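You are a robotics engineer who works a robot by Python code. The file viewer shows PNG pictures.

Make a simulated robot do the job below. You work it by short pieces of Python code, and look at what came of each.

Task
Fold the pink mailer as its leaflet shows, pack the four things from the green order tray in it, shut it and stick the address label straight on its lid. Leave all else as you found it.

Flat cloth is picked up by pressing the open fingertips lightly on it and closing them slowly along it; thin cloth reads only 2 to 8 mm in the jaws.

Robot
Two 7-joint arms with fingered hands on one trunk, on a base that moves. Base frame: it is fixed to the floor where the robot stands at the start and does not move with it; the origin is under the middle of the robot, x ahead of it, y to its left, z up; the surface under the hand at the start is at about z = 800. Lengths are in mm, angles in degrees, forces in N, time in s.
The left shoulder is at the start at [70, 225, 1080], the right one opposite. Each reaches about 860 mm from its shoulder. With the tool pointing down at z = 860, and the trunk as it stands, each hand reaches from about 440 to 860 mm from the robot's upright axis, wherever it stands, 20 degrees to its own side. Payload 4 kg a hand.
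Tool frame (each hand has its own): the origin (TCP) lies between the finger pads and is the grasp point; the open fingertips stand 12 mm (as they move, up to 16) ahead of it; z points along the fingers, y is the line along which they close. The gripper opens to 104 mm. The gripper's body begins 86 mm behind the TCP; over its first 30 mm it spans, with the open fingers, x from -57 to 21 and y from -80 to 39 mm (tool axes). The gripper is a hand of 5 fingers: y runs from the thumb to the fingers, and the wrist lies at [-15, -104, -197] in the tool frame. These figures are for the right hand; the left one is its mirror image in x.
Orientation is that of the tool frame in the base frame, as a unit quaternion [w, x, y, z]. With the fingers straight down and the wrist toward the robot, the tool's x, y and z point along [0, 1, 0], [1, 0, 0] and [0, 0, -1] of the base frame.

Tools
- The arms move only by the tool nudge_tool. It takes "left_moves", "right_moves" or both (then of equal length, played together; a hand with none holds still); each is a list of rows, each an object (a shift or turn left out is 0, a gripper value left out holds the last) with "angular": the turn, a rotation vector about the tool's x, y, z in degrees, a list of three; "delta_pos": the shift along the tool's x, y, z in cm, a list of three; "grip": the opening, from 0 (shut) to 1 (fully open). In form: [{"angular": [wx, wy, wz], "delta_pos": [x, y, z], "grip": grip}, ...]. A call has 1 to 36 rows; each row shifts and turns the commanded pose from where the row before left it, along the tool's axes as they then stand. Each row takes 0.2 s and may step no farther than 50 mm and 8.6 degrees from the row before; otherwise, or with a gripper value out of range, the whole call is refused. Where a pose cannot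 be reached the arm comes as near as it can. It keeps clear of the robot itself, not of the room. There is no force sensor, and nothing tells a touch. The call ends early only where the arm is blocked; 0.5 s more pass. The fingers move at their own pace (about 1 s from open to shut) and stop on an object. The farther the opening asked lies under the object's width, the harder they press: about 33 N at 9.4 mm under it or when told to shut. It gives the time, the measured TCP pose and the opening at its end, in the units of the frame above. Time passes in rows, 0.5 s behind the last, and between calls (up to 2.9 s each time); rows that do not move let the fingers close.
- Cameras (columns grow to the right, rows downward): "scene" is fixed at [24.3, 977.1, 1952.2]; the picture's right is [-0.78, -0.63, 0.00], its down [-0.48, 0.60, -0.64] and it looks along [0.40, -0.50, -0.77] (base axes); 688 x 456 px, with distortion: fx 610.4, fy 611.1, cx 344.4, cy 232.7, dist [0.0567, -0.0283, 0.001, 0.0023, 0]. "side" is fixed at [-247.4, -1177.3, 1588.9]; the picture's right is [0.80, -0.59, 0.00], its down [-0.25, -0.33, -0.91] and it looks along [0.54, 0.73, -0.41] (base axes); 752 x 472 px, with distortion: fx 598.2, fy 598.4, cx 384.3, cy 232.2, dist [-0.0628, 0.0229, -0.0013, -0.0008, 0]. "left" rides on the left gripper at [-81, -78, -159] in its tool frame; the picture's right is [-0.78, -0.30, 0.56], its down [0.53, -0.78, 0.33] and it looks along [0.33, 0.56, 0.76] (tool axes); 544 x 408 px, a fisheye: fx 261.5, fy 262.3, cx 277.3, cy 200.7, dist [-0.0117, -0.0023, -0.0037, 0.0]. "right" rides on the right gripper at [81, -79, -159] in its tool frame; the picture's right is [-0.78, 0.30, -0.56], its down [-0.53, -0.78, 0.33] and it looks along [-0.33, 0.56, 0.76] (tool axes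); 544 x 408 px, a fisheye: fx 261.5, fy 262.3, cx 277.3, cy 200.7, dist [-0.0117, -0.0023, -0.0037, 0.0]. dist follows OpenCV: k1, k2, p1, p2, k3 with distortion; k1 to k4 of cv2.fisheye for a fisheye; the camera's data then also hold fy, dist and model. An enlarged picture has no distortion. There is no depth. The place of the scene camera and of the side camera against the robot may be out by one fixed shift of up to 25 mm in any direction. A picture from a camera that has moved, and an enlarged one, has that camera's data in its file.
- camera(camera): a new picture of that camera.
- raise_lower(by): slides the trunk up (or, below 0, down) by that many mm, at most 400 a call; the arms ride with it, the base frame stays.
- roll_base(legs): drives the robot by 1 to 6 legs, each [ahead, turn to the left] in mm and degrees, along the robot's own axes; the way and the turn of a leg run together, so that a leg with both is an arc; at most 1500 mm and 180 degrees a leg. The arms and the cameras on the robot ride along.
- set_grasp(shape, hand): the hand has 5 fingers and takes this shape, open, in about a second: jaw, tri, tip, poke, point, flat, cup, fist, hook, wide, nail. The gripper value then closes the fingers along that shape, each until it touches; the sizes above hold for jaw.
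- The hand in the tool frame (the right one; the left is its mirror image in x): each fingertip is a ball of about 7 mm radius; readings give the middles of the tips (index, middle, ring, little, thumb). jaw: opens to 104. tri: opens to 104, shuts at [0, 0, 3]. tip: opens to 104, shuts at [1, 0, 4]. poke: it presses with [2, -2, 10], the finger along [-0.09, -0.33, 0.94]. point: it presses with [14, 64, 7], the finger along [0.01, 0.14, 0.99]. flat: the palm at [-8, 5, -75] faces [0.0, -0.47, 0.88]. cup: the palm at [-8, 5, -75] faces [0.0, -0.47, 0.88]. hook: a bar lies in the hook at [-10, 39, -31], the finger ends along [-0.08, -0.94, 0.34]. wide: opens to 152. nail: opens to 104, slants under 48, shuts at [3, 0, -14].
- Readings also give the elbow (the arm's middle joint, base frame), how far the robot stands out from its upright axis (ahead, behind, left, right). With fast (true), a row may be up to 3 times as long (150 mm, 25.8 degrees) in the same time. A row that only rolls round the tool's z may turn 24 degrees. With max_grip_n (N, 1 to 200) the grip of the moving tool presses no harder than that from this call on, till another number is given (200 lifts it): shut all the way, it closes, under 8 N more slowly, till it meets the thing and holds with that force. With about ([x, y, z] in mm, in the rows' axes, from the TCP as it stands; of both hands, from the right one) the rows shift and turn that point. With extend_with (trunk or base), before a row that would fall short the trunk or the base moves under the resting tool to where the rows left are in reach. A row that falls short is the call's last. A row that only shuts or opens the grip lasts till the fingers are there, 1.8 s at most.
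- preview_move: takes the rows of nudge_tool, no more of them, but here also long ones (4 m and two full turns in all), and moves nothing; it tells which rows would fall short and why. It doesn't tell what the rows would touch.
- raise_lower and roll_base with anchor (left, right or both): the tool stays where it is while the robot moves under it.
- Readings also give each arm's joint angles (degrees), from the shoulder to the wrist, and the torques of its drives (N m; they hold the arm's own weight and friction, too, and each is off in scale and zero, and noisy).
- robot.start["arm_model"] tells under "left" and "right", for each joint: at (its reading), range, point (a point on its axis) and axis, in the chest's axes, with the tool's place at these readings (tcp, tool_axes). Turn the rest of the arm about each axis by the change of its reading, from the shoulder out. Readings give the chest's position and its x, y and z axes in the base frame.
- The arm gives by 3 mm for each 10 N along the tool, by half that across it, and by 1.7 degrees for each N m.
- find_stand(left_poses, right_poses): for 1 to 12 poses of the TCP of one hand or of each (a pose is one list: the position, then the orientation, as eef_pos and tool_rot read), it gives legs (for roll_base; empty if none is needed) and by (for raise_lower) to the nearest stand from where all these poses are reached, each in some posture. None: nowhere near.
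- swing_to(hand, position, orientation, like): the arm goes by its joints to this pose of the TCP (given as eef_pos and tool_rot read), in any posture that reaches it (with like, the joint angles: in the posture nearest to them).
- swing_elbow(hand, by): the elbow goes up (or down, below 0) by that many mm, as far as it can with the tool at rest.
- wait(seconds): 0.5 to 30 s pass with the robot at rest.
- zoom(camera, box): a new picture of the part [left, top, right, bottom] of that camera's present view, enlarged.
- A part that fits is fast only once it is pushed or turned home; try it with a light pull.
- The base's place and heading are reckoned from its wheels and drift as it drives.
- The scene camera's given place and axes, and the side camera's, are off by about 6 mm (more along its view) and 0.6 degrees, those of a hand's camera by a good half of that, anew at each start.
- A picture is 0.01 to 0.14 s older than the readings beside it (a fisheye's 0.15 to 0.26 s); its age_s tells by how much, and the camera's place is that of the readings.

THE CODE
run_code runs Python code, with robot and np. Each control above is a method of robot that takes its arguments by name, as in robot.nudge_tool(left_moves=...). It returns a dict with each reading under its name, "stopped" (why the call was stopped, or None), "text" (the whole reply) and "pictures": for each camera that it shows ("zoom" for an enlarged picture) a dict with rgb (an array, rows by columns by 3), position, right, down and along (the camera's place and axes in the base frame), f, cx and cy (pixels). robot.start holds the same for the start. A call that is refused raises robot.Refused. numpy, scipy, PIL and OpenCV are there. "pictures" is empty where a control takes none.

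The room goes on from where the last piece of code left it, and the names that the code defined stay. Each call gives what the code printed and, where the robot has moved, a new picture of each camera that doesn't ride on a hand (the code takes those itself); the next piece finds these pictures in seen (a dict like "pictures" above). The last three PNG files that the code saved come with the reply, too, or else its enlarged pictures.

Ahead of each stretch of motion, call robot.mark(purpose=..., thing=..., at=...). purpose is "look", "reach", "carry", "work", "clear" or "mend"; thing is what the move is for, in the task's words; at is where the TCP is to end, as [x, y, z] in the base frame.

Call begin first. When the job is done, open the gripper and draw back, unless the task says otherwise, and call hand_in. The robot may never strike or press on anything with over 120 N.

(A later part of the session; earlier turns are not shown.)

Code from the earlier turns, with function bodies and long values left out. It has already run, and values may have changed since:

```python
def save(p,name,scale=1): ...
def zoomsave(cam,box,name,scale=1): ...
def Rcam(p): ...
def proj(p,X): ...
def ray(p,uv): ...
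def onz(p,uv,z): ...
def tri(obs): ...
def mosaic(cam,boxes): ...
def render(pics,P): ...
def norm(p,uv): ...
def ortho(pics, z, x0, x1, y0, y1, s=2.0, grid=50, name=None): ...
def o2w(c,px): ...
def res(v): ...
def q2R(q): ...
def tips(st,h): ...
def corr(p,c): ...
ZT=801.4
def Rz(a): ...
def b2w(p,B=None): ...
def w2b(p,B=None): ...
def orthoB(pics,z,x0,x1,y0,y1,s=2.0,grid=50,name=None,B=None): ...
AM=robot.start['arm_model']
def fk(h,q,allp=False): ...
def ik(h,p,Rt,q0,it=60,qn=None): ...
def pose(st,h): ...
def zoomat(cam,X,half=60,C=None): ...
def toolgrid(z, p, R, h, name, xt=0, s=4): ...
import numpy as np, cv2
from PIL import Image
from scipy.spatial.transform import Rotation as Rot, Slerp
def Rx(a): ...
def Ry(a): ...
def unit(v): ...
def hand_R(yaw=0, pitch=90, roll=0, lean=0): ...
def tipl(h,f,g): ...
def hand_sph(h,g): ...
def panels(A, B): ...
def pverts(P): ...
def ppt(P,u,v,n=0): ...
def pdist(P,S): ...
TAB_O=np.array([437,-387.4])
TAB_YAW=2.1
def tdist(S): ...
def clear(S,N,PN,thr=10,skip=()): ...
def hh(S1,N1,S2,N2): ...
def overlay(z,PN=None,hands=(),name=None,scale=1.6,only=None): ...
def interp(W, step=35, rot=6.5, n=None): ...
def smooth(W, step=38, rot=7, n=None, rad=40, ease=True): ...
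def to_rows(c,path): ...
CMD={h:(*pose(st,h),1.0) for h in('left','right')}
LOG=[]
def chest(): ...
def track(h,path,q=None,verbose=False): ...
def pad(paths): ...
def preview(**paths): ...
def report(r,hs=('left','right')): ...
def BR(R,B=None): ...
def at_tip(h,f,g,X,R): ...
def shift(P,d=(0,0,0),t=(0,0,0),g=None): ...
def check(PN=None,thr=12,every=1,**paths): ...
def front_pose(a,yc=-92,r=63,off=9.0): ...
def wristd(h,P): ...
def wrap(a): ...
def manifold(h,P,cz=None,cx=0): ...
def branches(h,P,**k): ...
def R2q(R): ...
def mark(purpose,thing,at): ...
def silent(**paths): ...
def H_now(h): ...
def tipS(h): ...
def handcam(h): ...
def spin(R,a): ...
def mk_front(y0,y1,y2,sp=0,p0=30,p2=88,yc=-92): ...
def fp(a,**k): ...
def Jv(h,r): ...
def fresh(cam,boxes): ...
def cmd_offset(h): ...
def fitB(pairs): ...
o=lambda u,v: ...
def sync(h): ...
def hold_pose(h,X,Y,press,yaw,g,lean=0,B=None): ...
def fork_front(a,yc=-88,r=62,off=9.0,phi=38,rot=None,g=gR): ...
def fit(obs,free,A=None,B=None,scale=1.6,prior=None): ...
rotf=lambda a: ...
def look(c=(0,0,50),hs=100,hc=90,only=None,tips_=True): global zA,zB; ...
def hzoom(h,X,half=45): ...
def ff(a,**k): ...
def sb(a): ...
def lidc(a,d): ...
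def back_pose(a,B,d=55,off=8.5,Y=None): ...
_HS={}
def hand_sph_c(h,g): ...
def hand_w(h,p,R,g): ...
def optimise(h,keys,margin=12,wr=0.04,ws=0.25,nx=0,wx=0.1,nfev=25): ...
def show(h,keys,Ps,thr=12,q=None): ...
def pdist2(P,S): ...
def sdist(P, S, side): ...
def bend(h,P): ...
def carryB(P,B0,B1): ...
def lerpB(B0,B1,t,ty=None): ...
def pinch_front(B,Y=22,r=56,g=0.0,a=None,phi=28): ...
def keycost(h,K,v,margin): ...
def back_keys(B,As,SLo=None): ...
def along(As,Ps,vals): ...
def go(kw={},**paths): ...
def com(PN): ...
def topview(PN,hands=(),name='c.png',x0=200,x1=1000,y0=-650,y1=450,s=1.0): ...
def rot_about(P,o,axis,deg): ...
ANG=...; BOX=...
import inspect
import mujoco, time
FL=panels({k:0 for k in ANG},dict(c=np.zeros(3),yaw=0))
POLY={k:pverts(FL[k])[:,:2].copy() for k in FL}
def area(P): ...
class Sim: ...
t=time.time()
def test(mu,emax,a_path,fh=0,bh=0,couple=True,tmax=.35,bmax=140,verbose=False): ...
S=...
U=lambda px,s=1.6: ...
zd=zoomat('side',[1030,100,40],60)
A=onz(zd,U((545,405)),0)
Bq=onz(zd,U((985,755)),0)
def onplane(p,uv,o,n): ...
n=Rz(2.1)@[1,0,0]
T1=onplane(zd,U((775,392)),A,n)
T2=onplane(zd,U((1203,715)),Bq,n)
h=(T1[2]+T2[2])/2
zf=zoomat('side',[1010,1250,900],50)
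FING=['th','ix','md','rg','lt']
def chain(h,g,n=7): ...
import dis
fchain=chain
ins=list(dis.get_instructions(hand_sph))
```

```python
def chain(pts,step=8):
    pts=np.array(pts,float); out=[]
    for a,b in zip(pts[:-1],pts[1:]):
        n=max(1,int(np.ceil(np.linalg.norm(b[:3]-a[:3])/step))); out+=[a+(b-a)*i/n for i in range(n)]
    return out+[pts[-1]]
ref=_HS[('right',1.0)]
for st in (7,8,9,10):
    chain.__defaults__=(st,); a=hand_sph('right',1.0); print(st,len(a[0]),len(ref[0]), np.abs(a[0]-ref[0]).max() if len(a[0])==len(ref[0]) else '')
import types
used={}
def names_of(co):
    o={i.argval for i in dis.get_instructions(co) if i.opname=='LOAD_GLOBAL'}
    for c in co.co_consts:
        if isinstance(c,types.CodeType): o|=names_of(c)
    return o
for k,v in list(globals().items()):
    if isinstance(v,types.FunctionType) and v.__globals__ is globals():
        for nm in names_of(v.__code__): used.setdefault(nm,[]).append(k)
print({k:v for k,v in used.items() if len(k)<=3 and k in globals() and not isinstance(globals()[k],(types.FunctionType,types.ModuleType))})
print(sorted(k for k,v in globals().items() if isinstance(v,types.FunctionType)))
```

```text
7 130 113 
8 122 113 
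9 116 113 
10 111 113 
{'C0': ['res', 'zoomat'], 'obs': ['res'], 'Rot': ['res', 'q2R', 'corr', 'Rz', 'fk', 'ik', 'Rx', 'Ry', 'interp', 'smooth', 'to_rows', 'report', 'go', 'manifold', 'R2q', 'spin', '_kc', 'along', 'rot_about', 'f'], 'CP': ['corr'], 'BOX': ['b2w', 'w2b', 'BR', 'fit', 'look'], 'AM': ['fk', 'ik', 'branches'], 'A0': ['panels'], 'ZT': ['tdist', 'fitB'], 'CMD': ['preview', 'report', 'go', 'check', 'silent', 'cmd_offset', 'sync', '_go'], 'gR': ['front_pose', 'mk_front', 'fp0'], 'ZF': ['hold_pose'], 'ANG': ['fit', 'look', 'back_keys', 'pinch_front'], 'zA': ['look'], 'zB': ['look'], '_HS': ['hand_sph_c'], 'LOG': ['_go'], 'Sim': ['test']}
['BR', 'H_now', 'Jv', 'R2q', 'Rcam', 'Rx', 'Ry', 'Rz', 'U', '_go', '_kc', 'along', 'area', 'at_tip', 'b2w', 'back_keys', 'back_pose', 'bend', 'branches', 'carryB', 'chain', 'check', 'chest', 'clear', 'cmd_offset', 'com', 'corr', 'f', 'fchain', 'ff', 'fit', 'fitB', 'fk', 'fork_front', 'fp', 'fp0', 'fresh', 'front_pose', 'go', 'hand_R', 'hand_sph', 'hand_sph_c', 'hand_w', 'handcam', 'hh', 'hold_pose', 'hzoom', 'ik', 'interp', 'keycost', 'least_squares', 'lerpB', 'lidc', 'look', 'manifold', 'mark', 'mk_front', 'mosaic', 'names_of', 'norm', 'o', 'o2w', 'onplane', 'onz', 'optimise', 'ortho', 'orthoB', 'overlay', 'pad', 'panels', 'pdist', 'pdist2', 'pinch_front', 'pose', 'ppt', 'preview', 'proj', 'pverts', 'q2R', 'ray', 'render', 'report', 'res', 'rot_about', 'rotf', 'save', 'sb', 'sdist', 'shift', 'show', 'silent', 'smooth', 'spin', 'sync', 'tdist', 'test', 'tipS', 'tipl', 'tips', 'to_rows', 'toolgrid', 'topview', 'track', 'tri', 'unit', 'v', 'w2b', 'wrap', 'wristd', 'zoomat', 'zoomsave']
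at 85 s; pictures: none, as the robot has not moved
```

```python
chain.__defaults__=(9,)
GG=np.linspace(0,1,11); CH={h:{f:np.array([fchain(h,g)[f] for g in GG]) for f in FING} for h in('left','right')}
def chg(h,f,g):
    x=min(max(g,0),1)*10; i=min(int(x),9); return CH[h][f][i]*(1-(x-i))+CH[h][f][i+1]*(x-i)
def z2q(v):
    v=v/np.linalg.norm(v,axis=-1,keepdims=True); q=np.c_[1+v[:,2],-v[:,1],v[:,0],np.zeros(len(v))]; return q/np.linalg.norm(q,axis=1,keepdims=True)
WGAP=18
def table_xml(mut=.5,muw=.6):
    c=np.r_[TAB_O,0]+Rz(2.1)@[310,750,0]; w=np.r_[TAB_O,0]+Rz(2.1)@[620+WGAP+50,750,0]
    return '<geom name="table" type="box" pos="%f %f %f" size=".31 .75 .0125" euler="0 0 2.1" priority="1" friction="%f" contype="5"/><geom name="wall" type="box" pos="%f %f 1" size=".05 2 1" euler="0 0 2.1" priority="1" friction="%f" contype="5"/>'%(c[0]/1e3,c[1]/1e3,(ZT-12.5)/1e3,mut,w[0]/1e3,w[1]/1e3,muw)
class HSim(Sim):
    def __init__(s,P0,B,mu=.5,muf=.6,mut=.5,muw=.6,couple=True,T=2.5,err=None,items=''):
        s.hs=list(P0); hx=''; s.err={k:np.array(v,float) for k,v in (err or {}).items()}
        for h in s.hs:
            S,N=hand_sph_c(h,1.); ga='priority="2" friction="%f .002" contype="2" conaffinity="5" mass="0" condim="4"'%muf
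            hx+='<body name="H%s" gravcomp="1"><freejoint name="H%s"/><inertial pos="0 0 0" mass="1" diaginertia=".01 .01 .01"/>'%(h,h)
            hx+=''.join('<geom name="%s.%s.x%d" type="sphere" pos="%f %f %f" size="%f" %s/>'%(h[0].upper(),n,i,*(q[:3]/1e3),q[3]/1e3,ga) for i,(q,n) in enumerate(zip(S,N)) if n in('palm','wrist','cam'))
            for f in FING:
                hx+='<body gravcomp="1"><joint name="%s%s" type="slide" axis="0 %d 0" damping="60"/><inertial pos="0 0 0" mass=".05" diaginertia="1e-5 1e-5 1e-5"/>'%(h,f,-1 if f=='th' else 1)+''.join('<geom name="%s.%s.%d" type="capsule" pos="0 0 -.05" euler="1 1 1" size=".02 .03" %s/>'%(h[0].upper(),f,i,ga) for i in range(6))+'</body>'
            hx+='</body>'
        Sim.__init__(s,mu=mu,muf=muf,mut=mut,T=T,free=True,couple=couple,nb=0,B=B,extra=table_xml(mut,muw)+hx+items)
        s.T=T; s.m.opt.disableflags|=int(mujoco.mjtDisableBit.mjDSBL_MIDPHASE); s.cmd=dict(P0); s.gc={h:P0[h][2] for h in s.hs}; s.gmax={h:33. for h in s.hs}
        s.H={}
        for h in s.hs:
            j=s.m.joint('H'+h); H=dict(b=s.m.body('H'+h).id,q=j.qposadr[0],v=j.dofadr[0],fq=np.array([s.m.joint(h+f).qposadr[0] for f in FING]),fv=np.array([s.m.joint(h+f).dofadr[0] for f in FING]),g={f:np.array([s.m.geom('%s.%s.%d'%(h[0].upper(),f,i)).id for i in range(6)]) for f in FING}); s.H[h]=H
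            s.d.qpos[H['q']:H['q']+3]=(P0[h][0]+s.err.get(h,0))/1e3; s.d.qpos[H['q']+3:H['q']+7]=R2q(P0[h][1]); s.d.qpos[H['fq']]=max(P0[h][2],.03)*.052
        s.shape(); s.peak={}; s.touch={}
    def shape(s):
        for h,H in s.H.items():
            xs=s.d.qpos[H['fq']]
            if 'xs' in H and abs(xs-H['xs']).max()<1e-4: continue
            H['xs']=xs.copy()
            for f,x in zip(FING,xs):
                g=min(max(x/.052,0),1); C=chg(h,f,g)/1e3; P=C[:,:3]-[0,(-1 if f=='th' else 1)*g*.052,0]; d=np.diff(P,axis=0); ids=H['g'][f]
                s.m.geom_pos[ids]=(P[1:]+P[:-1])/2; s.m.geom_quat[ids]=z2q(d); s.m.geom_size[ids,0]=np.r_[(C[1:-1,3]+C[:-2,3])/2,.0071]; s.m.geom_size[ids,1]=np.linalg.norm(d,axis=1)/2
    def run(s,dur=.2,**paths):
        paths=pad(paths) if paths else {}; n=len(next(iter(paths.values()))) if paths else 1; N=int(round(dur/.004)); d=s.d; e3=np.zeros(3); w5=np.array([1,.4,.35,.25,.1]); K=np.array([4000,4000,1700])
        for i in range(n):
            A=dict(s.cmd); Bn={h:(paths[h][i] if h in paths else A[h]) for h in s.hs}; wl={h:Rot.from_matrix(A[h][1].T@Bn[h][1]).as_rotvec() for h in s.hs}; qa={h:np.array(R2q(A[h][1]),float) for h in s.hs}
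            for k in range(N):
                t=(k+1)/N; s.crease(); s.shape()
                for h,H in s.H.items():
                    p=(A[h][0]+(Bn[h][0]-A[h][0])*t+s.err.get(h,0))/1e3; qt=qa[h].copy(); mujoco.mju_quatIntegrate(qt,wl[h],t)
                    R=d.xmat[H['b']].reshape(3,3); x=d.qpos[H['q']:H['q']+3]; v=d.qvel[H['v']:H['v']+3]; w=d.qvel[H['v']+3:H['v']+6]
                    F=R@(K*(R.T@(p-x)))+90*((Bn[h][0]-A[h][0])/1e3/dur-v)
                    mujoco.mju_subQuat(e3,qt,d.qpos[H['q']+3:H['q']+7]); Tq=R@(34*e3+.9*(wl[h]/dur-w))
                    d.xfrc_applied[H['b'],:3]=F; d.xfrc_applied[H['b'],3:]=Tq
                    gt=A[h][2]+(Bn[h][2]-A[h][2])*t; gt=-.09 if gt<1e-3 else gt; s.gc[h]+=min(max(gt-s.gc[h],-.004),.004)
                    d.qfrc_applied[H['fv']]=np.clip(7000*w5*(s.gc[h]*.052-d.qpos[H['fq']]),-s.gmax[h]*w5-1,40*w5)
                mujoco.mj_step(s.m,d,4)
                if k%10==0: s.contacts(True)
            s.cmd=Bn
        return s
    def contacts(s,acc=False,hand=True):
        out={}; f=np.zeros(6)
        for i in range(s.d.ncon):
            c=s.d.contact[i]; a,b=s.m.geom(c.geom1).name,s.m.geom(c.geom2).name
            if hand!=('.' in a+b): continue
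            if '.' in b: a,b=b,a
            mujoco.mj_contactForce(s.m,s.d,i,f); key=(a.rsplit('.',1)[0]+('T' if a.endswith('.5') else '') if '.' in a else a)+'>'+b; out[key]=out.get(key,0)+f[0]
        if acc:
            for k,v in out.items(): s.touch[k]=max(s.touch.get(k,0),v)
        return {k:round(float(v),1) for k,v in out.items() if v>.05}
    def box(s):
        b=s.m.body('base').id; R=s.d.xmat[b].reshape(3,3); e=Rot.from_matrix(R).as_euler('ZYX',degrees=True); return dict(c=s.d.xpos[b]*1e3-[0,0,s.T/2],yaw=e[0],tilt=e[1:])
    def line(s,ks='f b efr ebr orr br ir lid',no=()):
        b=s.box(); t={k:round(float(v),1) for k,v in s.touch.items() if v>.1 and not any(k.startswith(x) for x in no)}; s.touch={}
        return '%s | B %s y%.1f t%s | %s'%(s.show(ks.split()),(b['c']-[0,0,ZT]).round().astype(int),b['yaw'],b['tilt'].round().astype(int),' '.join('%s %.1f'%kv for kv in t.items()))
    def draw(s,az=0,el=30,c=None,sc=1.3,W=460,Hh=420):
        c=s.box()['c']+[0,0,90] if c is None else np.array(c,float); v=Rz(az)@np.array([np.cos(np.radians(el)),0,-np.sin(np.radians(el))]); r=unit(np.cross(v,[0,0,1])); u=np.cross(r,v)
        P=lambda X:np.c_[W/2+(X-c)@r*sc,Hh/2-(X-c)@u*sc,(X-c)@v]; im=np.full((Hh,W,3),255,np.uint8); zb=np.full((Hh,W),1e9); yy,xx=np.mgrid[:Hh,:W]
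        for k in POLY:
            b=s.m.body(k).id; R=s.d.xmat[b].reshape(3,3); Q=P(np.c_[POLY[k],np.zeros(len(POLY[k]))]@R.T+s.d.xpos[b]*1e3); mk=np.zeros((Hh,W),np.uint8); pts=Q[:,:2].round().astype(np.int32); cv2.fillPoly(mk,[pts],1); cv2.polylines(mk,[pts],True,2,1)
            co=np.linalg.lstsq(np.c_[Q[:,:2],np.ones(len(Q))],Q[:,2],rcond=1e-6)[0]; z=np.clip(co[0]*xx+co[1]*yy+co[2],Q[:,2].min(),Q[:,2].max()); m=(mk>0)&(z<zb); zb[m]=z[m]
            col=np.array([240,160,185] if k[0] not in 'ew' else [170,200,240])*(.6+.4*abs(R[:,2]@unit(v+[0,.3,-.5]))); im[m]=col; im[m&(mk==2)]=(70,20,40)
        for h,H in s.H.items():
            R=s.d.xmat[H['b']].reshape(3,3); S,N=hand_w(h,s.d.xpos[H['b']]*1e3,R,round(float(np.clip(s.d.qpos[H['fq'][:3]].mean()/.052,0,1)),2))
            for q,rad in zip(P(S[:,:3]),S[:,3]):
                x0,x1,y0,y1=[int(np.clip(a,0,l)) for a,l in((q[0]-rad*sc,W),(q[0]+rad*sc+1,W),(q[1]-rad*sc,Hh),(q[1]+rad*sc+1,Hh))]; dd=rad**2-((xx[y0:y1,x0:x1]-q[0])**2+(yy[y0:y1,x0:x1]-q[1])**2)/sc**2; z=q[2]-np.sqrt(np.maximum(dd,0)); m=(dd>0)&(z<zb[y0:y1,x0:x1]); zb[y0:y1,x0:x1][m]=z[m]
                im[y0:y1,x0:x1][m]=(np.sqrt(np.maximum(dd,0))/rad*.6+.3)[m][:,None]*([140,200,150] if h=='left' else [230,190,110])
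        return im
def sheet(ims,name,cols=4):
    ims=list(ims); ims+= [ims[0]*0+255]*((-len(ims))%cols); Image.fromarray(np.vstack([np.hstack(ims[i:i+cols]) for i in range(0,len(ims),cols)])).save(name)
t0=time.time(); SM=HSim(dict(CMD),BOX); SM.set(dict(f=141,b=112),dict(f=76.3,b=40,lid=-2)); SM.run(1.0); print(SM.line(),time.time()-t0)
sheet([SM.draw(0,30,sc=.7),SM.draw(90,5,sc=.7),SM.draw(0,89,sc=.7)],'a.png',3)
```

```text
f 80 b 45 efr -0 ebr -0 orr 0 br -0 ir -0 lid -2 | B [480 -94   1] y1.3 t[0 0] | L.thT>f 31.0 L.ixT>f 15.4 L.mdT>f 11.9 L.rgT>f 4.6 0.35332441329956055
at 85 s; pictures: a.png
```

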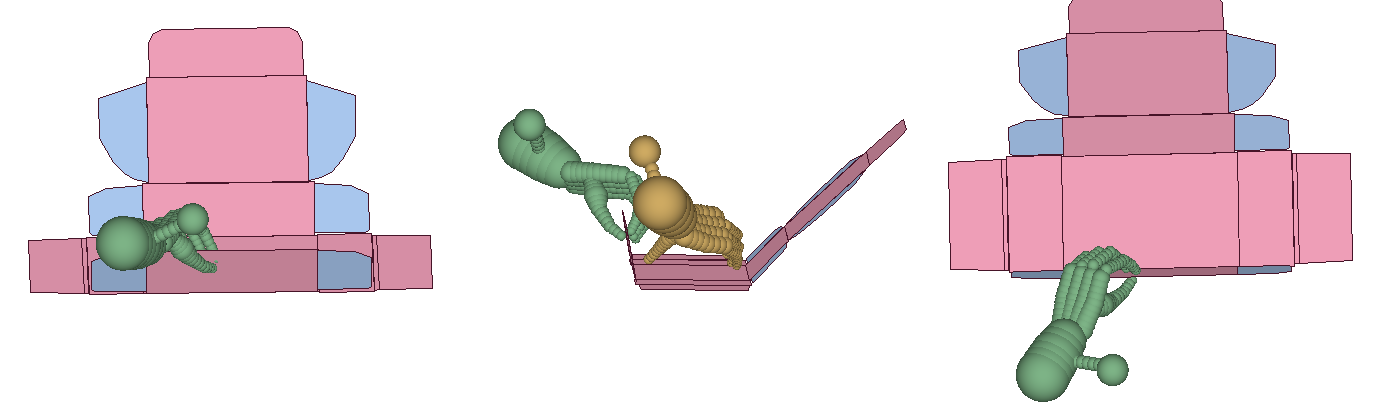

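```python
def heavier(S,k=1.3):
    for n in POLY:
        b=S.m.body(n).id; S.m.body_mass[b]*=k; S.m.body_inertia[b]*=k
    mujoco.mj_setConst(S.m,mujoco.MjData(S.m))
def seq(mu,emax=135,amax=100,bmax=112,fh=88,bh=83):
    S=Sim(mu=mu); heavier(S); S.set(dict(f=141,b=bmax,efr=emax,ebr=emax,efl=emax,ebl=emax)); S.step(1500); ks='f b efl ebl ol il efr ebr orr ir'.split(); out=[S.show(ks)]
    def servo(j,t,lo=-.5,hi=.5,ff=0): q=np.clip(.05*(t-S.a()[j])+ff,lo,hi); S.torque(j,q); return q
    pk={}
    def run(n,**tg):
        a0=S.a()
        def cb(t):
            for j,v in tg.items():
                if j in('rl','rr'):
                    x,y=('bl','il') if j=='rl' else('br','ir'); a=S.a(); tr=(a0[x]+a0[y])+(v-a0[x]-a0[y])*t; q=np.clip(.02*(tr-a[x]-a[y])+(.13 if tr>40 else 0),-.2,.35); S.torque(x,q); S.torque(y,q)
                else: q=servo(j,a0[j]+(v-a0[j])*min(1,t*1.2)+1,0,.5)
                pk[j]=round(max(pk.get(j,0),q),2)
        S.step(n,cb); out.append(S.show(ks)+' '+str({k:float(v) for k,v in pk.items()})); pk.clear()
    def free(): S.d.qfrc_applied[:]=0
    run(1500,ol=amax+2,orr=amax+2); free(); run(800)
    run(1500,f=fh,b=bh); run(800,f=fh,b=bh,ol=91); run(2000,f=fh,b=bh,ol=91,rl=182)
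    S.torque('f',0); S.torque('b',0); run(800,ol=91,rl=182); run(800,ol=91,rl=182,orr=91); run(2000,ol=91,rl=182,orr=91,rr=182)
    return out
for mu in(.5,.75):
    print(mu); print('\n'.join(seq(mu)))
print('ears 115'); print('\n'.join(seq(.6,emax=115)))
```

```text
0.5
f 72 b 42 efl 69 ebl 69 ol -0 il 0 efr 69 ebr 69 orr -0 ir 0
f 66 b 38 efl 108 ebl 99 ol 97 il 0 efr 108 ebr 99 orr 97 ir 0 {'ol': 0.3, 'orr': 0.3}
f 71 b 40 efl 70 ebl 68 ol 46 il -0 efr 70 ebr 68 orr 46 ir -0 {}
f 87 b 81 efl 83 ebl 77 ol 43 il -0 efr 83 ebr 77 orr 43 ir -0 {'f': 0.13, 'b': 0.15}
f 87 b 81 efl 90 ebl 90 ol 90 il -0 efr 83 ebr 77 orr 42 ir -0 {'f': 0.1, 'b': 0.14, 'ol': 0.12}
f 87 b 84 efl 90 ebl 90 ol 89 il 93 efr 84 ebr 80 orr 43 ir -0 {'f': 0.09, 'b': 0.12, 'ol': 0.2, 'rl': 0.25}
f 85 b 85 efl 89 ebl 90 ol 89 il 91 efr 81 ebr 81 orr 42 ir -0 {'ol': 0.14, 'rl': 0.17}
f 85 b 85 efl 89 ebl 89 ol 89 il 91 efr 90 ebr 90 orr 90 ir -0 {'ol': 0.14, 'rl': 0.15, 'orr': 0.12}
f 85 b 85 efl 89 ebl 89 ol 89 il 91 efr 90 ebr 90 orr 90 ir 91 {'ol': 0.14, 'rl': 0.15, 'orr': 0.19, 'rr': 0.25}
0.75
f 72 b 42 efl 69 ebl 69 ol -0 il 0 efr 69 ebr 69 orr -0 ir 0
f 65 b 37 efl 108 ebl 99 ol 98 il -0 efr 108 ebr 99 orr 98 ir -0 {'ol': 0.3, 'orr': 0.3}
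f 71 b 40 efl 70 ebl 68 ol 47 il -0 efr 70 ebr 68 orr 47 ir -0 {}
f 84 b 80 efl 73 ebl 67 ol 28 il -0 efr 73 ebr 69 orr 28 ir -0 {'f': 0.28, 'b': 0.2}
f 85 b 82 efl 90 ebl 90 ol 90 il -0 efr 73 ebr 68 orr 26 ir -0 {'f': 0.23, 'b': 0.23, 'ol': 0.12}
f 86 b 84 efl 89 ebl 90 ol 89 il 93 efr 74 ebr 68 orr 21 ir -0 {'f': 0.19, 'b': 0.16, 'ol': 0.2, 'rl': 0.25}
f 85 b 85 efl 89 ebl 90 ol 89 il 91 efr 69 ebr 68 orr 20 ir -0 {'ol': 0.14, 'rl': 0.19}
f 84 b 84 efl 90 ebl 90 ol 89 il 93 efr 72 ebr 71 orr 25 ir -0 {'ol': 0.14, 'rl': 0.19, 'orr': 0.5}
f 87 b 88 efl 90 ebl 90 ol 90 il 91 efr 105 ebr 108 orr 86 ir 58 {'ol': 0.14, 'rl': 0.22, 'orr': 0.5, 'rr': 0.35}
ears 115
f 72 b 42 efl 58 ebl 58 ol -0 il 0 efr 58 ebr 58 orr -0 ir 0
f 59 b 35 efl 104 ebl 99 ol 97 il 0 efr 104 ebr 99 orr 97 ir 0 {'ol': 0.3, 'orr': 0.3}
f 65 b 39 efl 64 ebl 58 ol 44 il -0 efr 64 ebr 58 orr 44 ir -0 {}
f 84 b 80 efl 65 ebl 57 ol 18 il -0 efr 65 ebr 57 orr 18 ir -0 {'f': 0.27, 'b': 0.19}
f 85 b 82 efl 90 ebl 90 ol 90 il -0 efr 63 ebr 59 orr 16 ir -0 {'f': 0.37, 'b': 0.37, 'ol': 0.16}
f 86 b 84 efl 89 ebl 90 ol 89 il 93 efr 64 ebr 58 orr 14 ir -0 {'f': 0.22, 'b': 0.13, 'ol': 0.2, 'rl': 0.25}
f 85 b 85 efl 89 ebl 89 ol 89 il 91 efr 60 ebr 58 orr 13 ir -0 {'ol': 0.14, 'rl': 0.17}
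f 84 b 84 efl 89 ebl 90 ol 89 il 92 efr 61 ebr 60 orr 15 ir -0 {'ol': 0.14, 'rl': 0.16, 'orr': 0.5}
f 84 b 84 efl 89 ebl 90 ol 89 il 92 efr 64 ebr 64 orr 18 ir 61 {'ol': 0.14, 'rl': 0.17, 'orr': 0.5, 'rr': 0.35}
at 85 s; pictures: none, as the robot has not moved
```

```python
RS=np.array([[0,1,0],[1,0,0],[0,0,-1.]]).T
MIR=np.diag([1,-1,1.])
def HR(h,yaw=0,lean=0,tilt=0,B=None):
    # lean: fingers point inward; tilt: fingers point toward the fingers' side (forward at yaw 0); yaw: turned inward
    R=Rz(yaw)@Ry(-tilt)@Rx(lean)@RS
    if h=='left': R=MIR@R@np.diag([-1,1,1.])
    return BR(R,B)
def angs(h,R,B=None):
    R=Rz(-(B or BOX)['yaw'])@R
    if h=='left': R=MIR@R@np.diag([-1,1,1.])
    e=Rot.from_matrix(R@RS.T).as_euler('ZYX',degrees=True); return np.round([e[0],e[2],-e[1]]).astype(int)
def fpt(pn,k,x,y,n=0):
    o,R,_=pn[k]; o0,R0,_=FL[k]; return o+R@R0.T@(np.array([x,y,1.5+n])-o0)
print(angs('right',CMD['right'][1]),angs('left',CMD['left'][1]),FL['base'][0],AM['right']['range'])
sg=lambda h:1 if h=='left' else -1
def holdP(h,B,X=2,Y=48,yaw=35,g=.62,press=10):
    return hold_pose(h,X,sg(h)*Y,press,-sg(h)*yaw,g,lean=0,B=B)[0]
LH=holdP('left',BOX); SL,NL=hand_w('left',*shift(LH,(0,0,10)))
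print(LH[0],angs('left',LH[1]),clear(SL,NL,panels({**ANG,'f':88},BOX),25),wristd('left',LH),branches('left',LH))
def ear_keys(h,which,B,A,other,Es,Ws,Rs,g=1.,r=52,s=56):
    keys=[]; k='e'+which+h[0]; sx=-1 if which=='f' else 1
    for e,w,R in zip(Es,Ws,Rs):
        pn=panels({**A,which:w,k:e},B)
        X=(lambda pn:(lambda v:fpt(pn,k,sx*(81+r+np.clip(v[0],-20,12)),sg(h)*(122.5+s+np.clip(v[1],-12,10)),-8.6)))(pn)
        keys.append(dict(name=(e,w),f='ix',ok=['ix','md','rg','lt'],g=g,R=HR(h,*R,B=B),X=X,pn=pn,touch=(k,),other=other,wmin=290,mt=9))
    return keys
A1={**ANG,'f':72,'b':40,'orr':0}
Es=[0,25,50,75,100,122,142]
KF=ear_keys('right','f',BOX,A1,SL,Es,[74,88,85,78,70,64,58],[(15,45,10),(22,45,10),(30,45,8),(36,42,5),(42,38,0),(46,34,0),(50,30,0)])
PF,vF=optimise('right',KF,nx=2,margin=10); show('right',KF,PF); print([angs('right',P[1]).tolist() for P in PF],vF[:,3:].round().tolist())
A2={**A1,'efr':69}
KB=ear_keys('right','b',BOX,A2,SL,Es,[41,58,55,47,38,31,25],[(0,70,-30),(0,65,-25),(0,60,-20),(5,55,-15),(10,50,-10),(15,45,-5),(20,40,0)],r=56)
PB,vB=optimise('right',KB,nx=2,margin=10); show('right',KB,PB); print([angs('right',P[1]).tolist() for P in PB],vB[:,3:].round().tolist())
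```

```text
[23 55  7] [ 2 34 18] [0.  0.  1.5] [[-66.0, 170.0], [-23.0, 147.0], [-147.0, 147.0], [2.0, 144.0], [-164.0, 164.0], [-115.0, 115.0], [-172.0, 172.0]]
[480.73 -45.14 803.6 ] [35  0  1] ['base:thT -1', 'b:rgT 22', 'table:thT 2'] 391.80724845141765 neg m46 q[ 83  23 -97 112  46 -64  66] el[ 379  336 1038] ; pos m33 q[  96   20 -111  112 -131   54 -104] el[ 386  320 1106]
(0, 74) [ 333 -292  798] 276 ['efr:mdT -2'] 231(ixT-o) [-45  12  36 136  91 -43 -38] 
(25, 88) [ 369 -293  805] 282 ['efr:ixT 0'] 211(ixT-o) [-33  14  36 135  80 -53 -27] 
(50, 85) [ 391 -284  811] 286 ['efr:ixT 0'] 189(ixT-o) [-26  19  33 134  74 -60 -20] 
(75, 78) [ 404 -267  821] 286 ['efr:ixT 0'] 163(ixT-o) [-20  24  29 134  72 -64 -18] 
(100, 70) [ 405 -247  833] 284 ['efr:ixT 0'] 137(ixT-o) [-16  31  24 135  73 -67 -17] 
(122, 64) [ 399 -228  834] 282 ['efr:ixT 0'] 120(ixT-o) [-16  33  21 135  76 -66 -23] 
(142, 58) [ 387 -213  831] 279 ['efr:ixT 0'] 115(ixT-o) [-17  34  20 136  80 -65 -30] 
[[0, 27, 36], [4, 23, 33], [10, 20, 30], [18, 16, 28], [29, 11, 25], [37, 8, 27], [44, 5, 28]] [[-21.0, 10.0], [-20.0, 10.0], [-20.0, 10.0], [-20.0, 10.0], [-20.0, 10.0], [-20.0, 10.0], [-20.0, 10.0]]
(0, 41) [ 565 -269  867] 459 ['ebr:ixT -3', 'table:rgT 9'] 167(thT-o) [ 38  62 -34  96  94 -59  63] 
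(25, 58) [ 525 -264  884] 401 ['ebr:ixT -2'] 165(thT-o) [ 29  73 -30 110  92 -48  66] 
(50, 55) [ 507 -252  887] 373 ['ebr:ixT 0'] 158(thT-o) [ 27  76 -29 116  87 -44  68] 
(75, 47) [ 504 -238  889] 369 ['efr:thT 12', 'ebr:ixT 0'] 151(thT-o) [ 28  74 -30 117  86 -45  60] 
(100, 38) [ 512 -222  886] 381 ['ebr:ixT 0'] 140(ixT-o) [ 31  68 -31 114  86 -48  49] 
(122, 31) [ 525 -209  876] 401 ['ebr:ixT 0'] 123(ixT-o) [ 35  63 -33 110  87 -52  36] 
(142, 25) [ 539 -200  860] 423 ['ebr:mdT -2'] 112(ixT-o) [ 37  58 -34 105  88 -53  23] 
[[-16, 55, -29], [-16, 55, -21], [-15, 52, -16], [-9, 49, -10], [-1, 45, -5], [7, 42, -1], [15, 38, 3]] [[12.0, 4.0], [8.0, 2.0], [5.0, 0.0], [3.0, -0.0], [2.0, -1.0], [1.0, -0.0], [1.0, -0.0]]
at 85 s; pictures: none, as the robot has not moved
```

```python
def ear_keys(h,which,B,A,other,Es,Ws,Rs,g=1.,r=55,s=56,wmin=280):
    keys=[]; k='e'+which+h[0]; sx=-1 if which=='f' else 1
    for e,w,R in zip(Es,Ws,Rs):
        pn=panels({**A,which:w,k:e},B)
        X=(lambda pn:(lambda v:fpt(pn,k,sx*(81+r+8*np.tanh(v[0]/8)),sg(h)*(122.5+s+6*np.tanh(v[1]/6)),-8.6)))(pn)
        keys.append(dict(name=(e,w),f='ix',ok=['ix','md','rg','lt'],g=g,R=HR(h,*R,B=B),X=X,pn=pn,touch=(k,),other=other,wmin=wmin,mt=9))
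    return keys
KF=ear_keys('right','f',BOX,A1,SL,Es,[74,88,85,78,70,64,58],[(-8,65,15),(2,65,8),(14,62,8),(26,58,8),(38,54,8),(48,48,8),(55,42,8)])
PF,vF=optimise('right',KF,nx=2,margin=10,wr=.1); show('right',KF,PF); print([angs('right',P[1]).tolist() for P in PF],vF[:,3:].round().tolist())
KB=ear_keys('right','b',BOX,A2,SL,Es,[41,58,55,47,38,31,25],[(-10,58,-35),(-8,58,-25),(-5,55,-20),(0,52,-15),(8,48,-10),(15,45,-5),(22,40,0)],r=57)
PB,vB=optimise('right',KB,nx=2,margin=10,wr=.1); show('right',KB,PB); print([angs('right',P[1]).tolist() for P in PB],vB[:,3:].round().tolist())
def flap_keys(h,B,A,other,As,Rs,Xs,Us,g=1.,wmin=280):
    keys=[]; ko='ol' if h=='left' else 'orr'; ki='i'+h[0]
    for a,R,x,u in zip(As,Rs,Xs,Us):
        fl=min(a*.5,7); e=float(np.interp(a,[0,50,90,100],[69,69,90,110]))
        pn=panels({**A,ko:a,ki:2*fl*.6,'ef'+h[0]:e,'eb'+h[0]:min(e,100)},B)
        keys.append(dict(name=a,f='ix',ok=['ix','md','rg','lt'],g=g,R=HR(h,*R,B=B),X=fpt(pn,ki,x,sg(h)*(125.5+u),-8.6),pn=pn,touch=(ki,'o'+h[0],'br'+h[0]),other=other,wmin=wmin,mt=8))
    return keys
pn=panels({**A2,'orr':0,'ir':90},BOX); print(w2b(pverts(pn['ir'])).round(),w2b(pverts(pn['brr'])).round())
Aw=[0,12,28,46,64,82,99]
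KW=flap_keys('right',BOX,{**A2,'ebr':69},SL,Aw,[(0,88,0),(0,88,0),(3,85,0),(8,80,0),(14,72,0),(20,64,0),(26,56,0)],[-64,-64,-60,-55,-50,-45,-42],[148,147,145,142,139,136,134])
PW,vW=optimise('right',KW,margin=10,wr=.1); show('right',KW,PW); print([angs('right',P[1]).tolist() for P in PW])
```

```text
(0, 74) [ 329 -266  815] 265 ['efr:ixT 0'] 224(ixT-o) [-49   5  31 138  97 -34 -27] 
(25, 88) [ 362 -270  827] 269 ['efr:ixT 0'] 208(ixT-o) [-37  14  35 137  81 -49  -1] 
(50, 85) [ 381 -265  832] 274 ['efr:ixT 0'] 188(ixT-o) [-28  20  33 137  75 -58   4] 
(75, 78) [ 390 -253  841] 274 ['efr:ixT 0'] 165(ixT-o) [-23  26  30 137  74 -63   4] 
(100, 70) [ 389 -237  848] 273 ['efr:ixT 0'] 142(ixT-o) [-19  31  27 137  75 -66   0] 
(122, 64) [ 382 -223  849] 271 ['efr:ixT 0'] 127(ixT-o) [-18  35  24 137  78 -66  -8] 
(142, 58) [ 370 -212  844] 268 ['efr:ixT 0'] 124(ixT-o) [-19  37  22 138  82 -66 -17] 
[[-25, 53, 29], [-16, 49, 22], [-7, 42, 21], [4, 35, 21], [15, 28, 21], [26, 21, 23], [36, 15, 25]] [[-14.0, 9.0], [-13.0, 9.0], [-13.0, 9.0], [-12.0, 9.0], [-13.0, 10.0], [-14.0, 10.0], [-14.0, 10.0]]
(0, 41) [ 564 -268  868] 463 ['ebr:ixT -5', 'table:rgT 9'] 166(thT-o) [ 43  61 -37  95  91 -66  66] 
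(25, 58) [ 524 -265  884] 399 ['ebr:ixT -2'] 165(thT-o) [ 32  73 -32 110  90 -50  67] 
(50, 55) [ 506 -254  889] 373 ['efr:thT 12', 'ebr:ixT 0'] 161(thT-o) [ 29  76 -31 116  87 -45  66] 
(75, 47) [ 504 -239  891] 368 ['ebr:ixT 0'] 152(thT-o) [ 30  74 -31 117  85 -46  60] 
(100, 38) [ 513 -223  888] 384 ['ebr:ixT 0'] 141(ixT-o) [ 34  68 -32 114  87 -50  47] 
(122, 31) [ 526 -210  877] 406 ['ebr:ixT 0'] 123(ixT-o) [ 36  62 -33 108  89 -52  33] 
(142, 25) [ 541 -201  860] 427 ['ebr:mdT -2'] 113(ixT-o) [ 38  57 -35 103  90 -54  20] 
[[-18, 50, -32], [-17, 52, -21], [-14, 50, -15], [-9, 48, -10], [0, 44, -5], [8, 42, 0], [16, 37, 4]] [[12.0, 7.0], [8.0, 4.0], [5.0, 2.0], [4.0, 1.0], [3.0, 1.0], [2.0, 0.0], [2.0, 0.0]]
[[  79. -209.    6.]
 [ -79. -209.    6.]
 [ -76. -209.   83.]
 [  76. -209.   83.]] [[  79. -204.    2.]
 [ -79. -204.    2.]
 [ -79. -209.    6.]
 [  79. -209.    6.]]
0 [ 376 -327  791] 310 ['ir:ix -4'] 252(thT-o) [-52  29  17 129 115   5   3] 
12 [ 374 -325  827] 278 ['ir:ix -2'] 234(thT-o) [-60  41  21 136 123  14   0] 
28 [ 374 -316  857] 271 ['ir:ixT 0'] 220(thT-o) [-60  40  28 137 117   4  -1] 
46 [ 376 -297  882] 268 ['ir:ixT 0'] 204(thT-o) [-51  32  32 138 100 -14   6] 
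64 [ 381 -271  898] 266 ['ir:ixT 0'] 189(thT-o) [-38  24  35 138  95 -35   0] 
82 [ 386 -242  904] 265 ['ir:ixT 0'] 165(ixT-o) [-30  24  33 138  92 -45  -5] 
99 [ 392 -212  900] 266 ['ir:ixT 0'] 132(ixT-o) [-24  25  28 138  89 -50  -9] 
[[-52, 79, -2], [-50, 76, 1], [-42, 73, 10], [-33, 69, 20], [-20, 62, 28], [-7, 53, 34], [5, 44, 37]]
at 85 s; pictures: none, as the robot has not moved
```

```python
chest0=chest; CHEST=None
def chest(): return CHEST if CHEST is not None else chest0()
def setchest(x=None,y=0,z=1080,yaw=0):
    global CHEST
    CHEST=None if x is None else (np.array([x,y,z],float),Rz(yaw))
for cx,cz in((0,1080),(-120,1080),(0,1200)):
    setchest(cx,0,cz); print('=== chest',cx,cz)
    KF=ear_keys('right','f',BOX,A1,SL,Es,[74,88,85,78,70,64,58],[(-10,45,22),(-2,45,15),(6,45,12),(16,42,10),(26,38,10),(36,34,10),(44,30,10)])
    PF,vF=optimise('right',KF,nx=2,margin=10,wr=.1)
    for i in(0,3,6): print('F',angs('right',PF[i][1]),int(wristd('right',PF[i])),branches('right',PF[i]))
    KW=flap_keys('right',BOX,{**A2,'ebr':69},SL,Aw,[(-25,88,0),(-22,86,0),(-16,80,3),(-8,72,6),(0,64,8),(8,56,10),(16,48,10)],[-64,-64,-60,-55,-50,-45,-42],[148,147,145,142,139,136,134])
    PW,vW=optimise('right',KW,margin=10,wr=.1)
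    for i in(0,2,4,6): print('W',angs('right',PW[i][1]),int(wristd('right',PW[i])),branches('right',PW[i]))
setchest()
```

```text
=== chest 0 1080
F [-16  41  35] 266 neg m22 q[-44   1  36 138  92 -43 -34] el[-148 -240  832] ; pos m22 q[-44   1  36 138 -88  43 146] el[-148 -240  832]
F [ 7 30 23] 274 neg m45 q[-20  22  31 137  72 -67  -3] el[ -20 -360  792] ; pos m12 q[ -54   64   31  137 -109   18 -160] el[ -27 -527  988]
F [37 14 25] 268 neg m47 q[-19  36  22 138  81 -66 -19] el[   1 -424  825] ; pos m17 q[  -6   11   30  138 -107   94  155] el[  54 -297  758]
W [-57  81  -1] 310 neg m31 q[  39   84 -112  129  -68  -77 -141] el[  97 -551 1034] ; pos m45 q[-19  83 -51 129 110  70  36] el[  63 -551 1022]
W [-45  73  13] 272 neg m27 q[-39   5  34 137  80 -31  17] el[-124 -267  816] ; pos m17 q[ -49   21   28  137 -105   12 -152] el[-148 -350  865]
W [-22  60  33] 266 neg m34 q[-32  13  36 138  91 -43  -7] el[ -87 -308  801] ; pos m15 q[-51  39  30 138 -62  11 155] el[-113 -440  908]
W [ 6 41 40] 266 neg m42 q[-22  19  28 138  88 -53 -15] el[ -32 -342  788] ; pos m22 q[-44  56  23 138 -65  11 150] el[ -41 -503  938]
=== chest -120 1080
F [-14  43  22] 299 neg m45 q[-21  24  24 132  62 -49  15] el[-142 -369  797] ; pos m33 q[ -33   50   16  132 -128   24 -139] el[-148 -480  894]
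F [ 9 37 11] 387 neg m73 q[  9  66 -11 113  91 -42  17] el[  -9 -525  947] ; pos m12 q[112 -11 133 113 119  95  75] el[ 258 -178 1190]
F [30 19 15] 354 neg m75 q[ 29  72 -35 120  86 -40   8] el[  20 -535  989] ; pos m8 q[  19    7   21  120 -127  106  164] el[  76 -274  778]
W [-34  89  -2] 434 neg m64 q[  26   80  -79  102 -100  -47 -101] el[ -12 -546 1012] ; pos m69 q[  4  78 -52 102  75  42  80] el[ -33 -544  995]
W [-27  77   1] 378 neg m50 q[-16  30  27 115  89 -44  32] el[-109 -399  805] ; pos m30 q[-36  68  14 115   3   8 140] el[-106 -532  971]
W [-14  60  10] 346 neg m60 q[ -6  42  20 122  79 -52  37] el[ -57 -451  838] ; pos m33 q[ -22   71   14  122  -88   21 -139] el[ -71 -538  976]
W [ 4 45 14] 349 neg m77 q[ 15  70 -15 121  85 -35  35] el[  -1 -533  969] ; pos m28 q[  20   74  -23  121  -93   29 -144] el[   0 -540  994]
=== chest 0 1200
F [-15  38  17] 302 neg m24 q[-42   1  31 131  73 -49 -20] el[-137 -240  942] ; pos m57 q[ -6  89 -67 131 107  47 -10] el[  75 -555 1175]
F [10 34  7] 343 neg m49 q[-14  89 -28 123 115  -3 -11] el[  83 -555 1180] ; pos m24 q[  76   89 -119  123  -43    2  148] el[  88 -555 1185]
F [34 18  8] 311 neg m65 q[ -1  82 -32 129  76 -24   6] el[  86 -550 1141] ; pos m17 q[ -10   11   21  129 -121   95  155] el[  32 -297  880]
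W [-47  85 -10] 427 neg m54 q[ -11   71  -60  104  -90  -59 -118] el[  55 -531 1075] ; pos m55 q[ -8  71 -65 104  91  60  62] el[  62 -532 1077]
W [-38  70  -5] 339 neg m30 q[-36   8  34 123  81 -45  21] el[-107 -283  927] ; pos m17 q[ -49   31   22  123  -89   17 -155] el[-127 -404 1004]
W [-21  53   5] 281 neg m35 q[-31  14  32 135  69 -58  21] el[ -78 -318  919] ; pos m23 q[ -41   31   27  135 -111   39 -149] el[ -99 -405  980]
W [ 1 41 13] 279 neg m43 q[-23  20  22 136  67 -66   9] el[ -31 -344  909] ; pos m28 q[ -38   61   11  136 -118   24 -144] el[ -12 -515 1064]
at 85 s; pictures: none, as the robot has not moved
```

```python
mark('reach','pink mailer: stand for folding its ears',CMD['left'][0])
r=robot.roll_base(legs=[[-130,0]],anchor='left'); print(r['text']); LAST=r; LOG.append(r)
```

```text
time: 88.5
left_eef_pos: [386.5, -68.5, 859.2]
left_tool_rot: [0.311, 0.707, 0.627, -0.103]
left_gripper_width: 0.2
left_shape: jaw
left_fingertips: [[-5.9, 3.6, 3.1], [10.2, 4.6, 2.8], [27.5, 2.0, -0.7], [43.7, 1.2, -12.1], [-0.8, -7.9, 1.7]]
left_joint angles: [52.2, 26.4, -70.2, 118.7, 10.0, -64.9, 92.1]
left_joint torques: [12.0, 2.26, 4.56, 1.32, -0.87, 0.61, -0.11]
left_elbow: [181.7, 354.5, 899.0]
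right_eef_pos: [344.8, -483.8, 865.4]
right_tool_rot: [-0.352, 0.467, 0.756, 0.295]
right_gripper_width: 101.6
right_shape: jaw
right_fingertips: [[5.9, 58.0, 2.7], [-10.4, 59.9, 3.7], [-28.1, 59.1, 0.2], [-42.9, 57.1, -19.1], [-0.4, -59.1, 1.6]]
right_joint angles: [34.8, 61.4, -13.2, 48.1, 123.4, -98.5, -30.4]
right_joint torques: [10.45, 14.5, 6.56, 3.4, 1.22, -0.11, 0.4]
right_elbow: [43.9, -513.5, 956.5]
trunk travel left (down, up): [-575.0, 365.0]
robot x, y, heading: [-127.0, -1.3, -0.2]
stands out: [563.0, 270.0, 425.0, 743.0]
chest position: [-131.9, -0.8, 1079.9]
chest axes: [[1.0, -0.0016, -0.0003], [0.0016, 1.0, 0.0001], [0.0003, -0.0001, 1.0]]
at 88 s; pictures: scene, side
```

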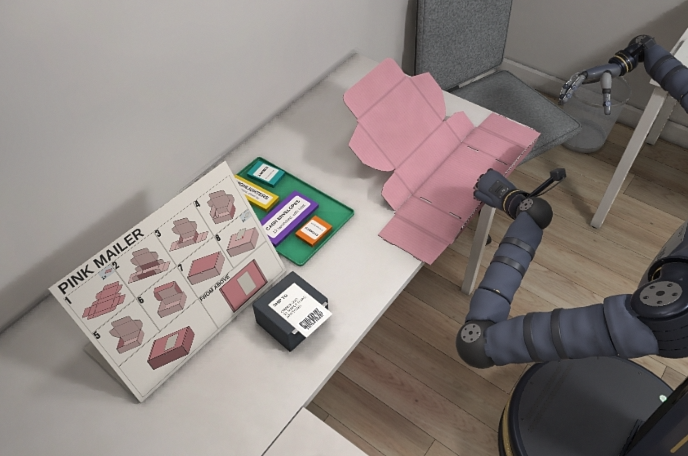

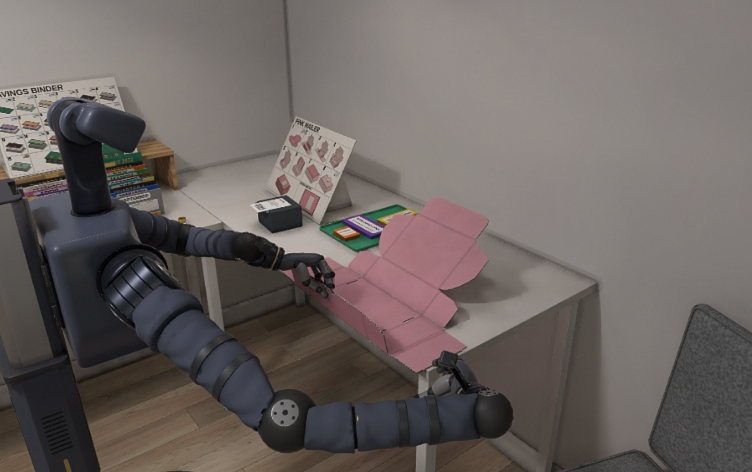

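```python
def resync(hs=('left','right')):
    for h in hs:
        p,R=pose(LAST,h); CMD[h]=(p,R,CMD[h][2]); print(h,'sync',sync(h).round(1))
resync()
look((0,-20,30),hs=110,hc=110)
z=zoomat('side',tips(LAST,'right').mean(0),40); z2_=zoomat('scene',tips(LAST,'right').mean(0),40)
overlay(z,{},[tipS('right')],'c.png'); im1=np.array(Image.open('c.png')); overlay(z2_,{},[tipS('right')],'c.png'); im2=np.array(Image.open('c.png'))
Image.fromarray(np.hstack([cv2.resize(im1,(800,502)),cv2.resize(im2,(764,502))])).save('c.png')
```

```text
left sync [-0.7  0.3  0.9]
right sync [-1.7 -0.   1.2]
at 88 s; pictures: scene, side, a.png, b.png, c.png
```

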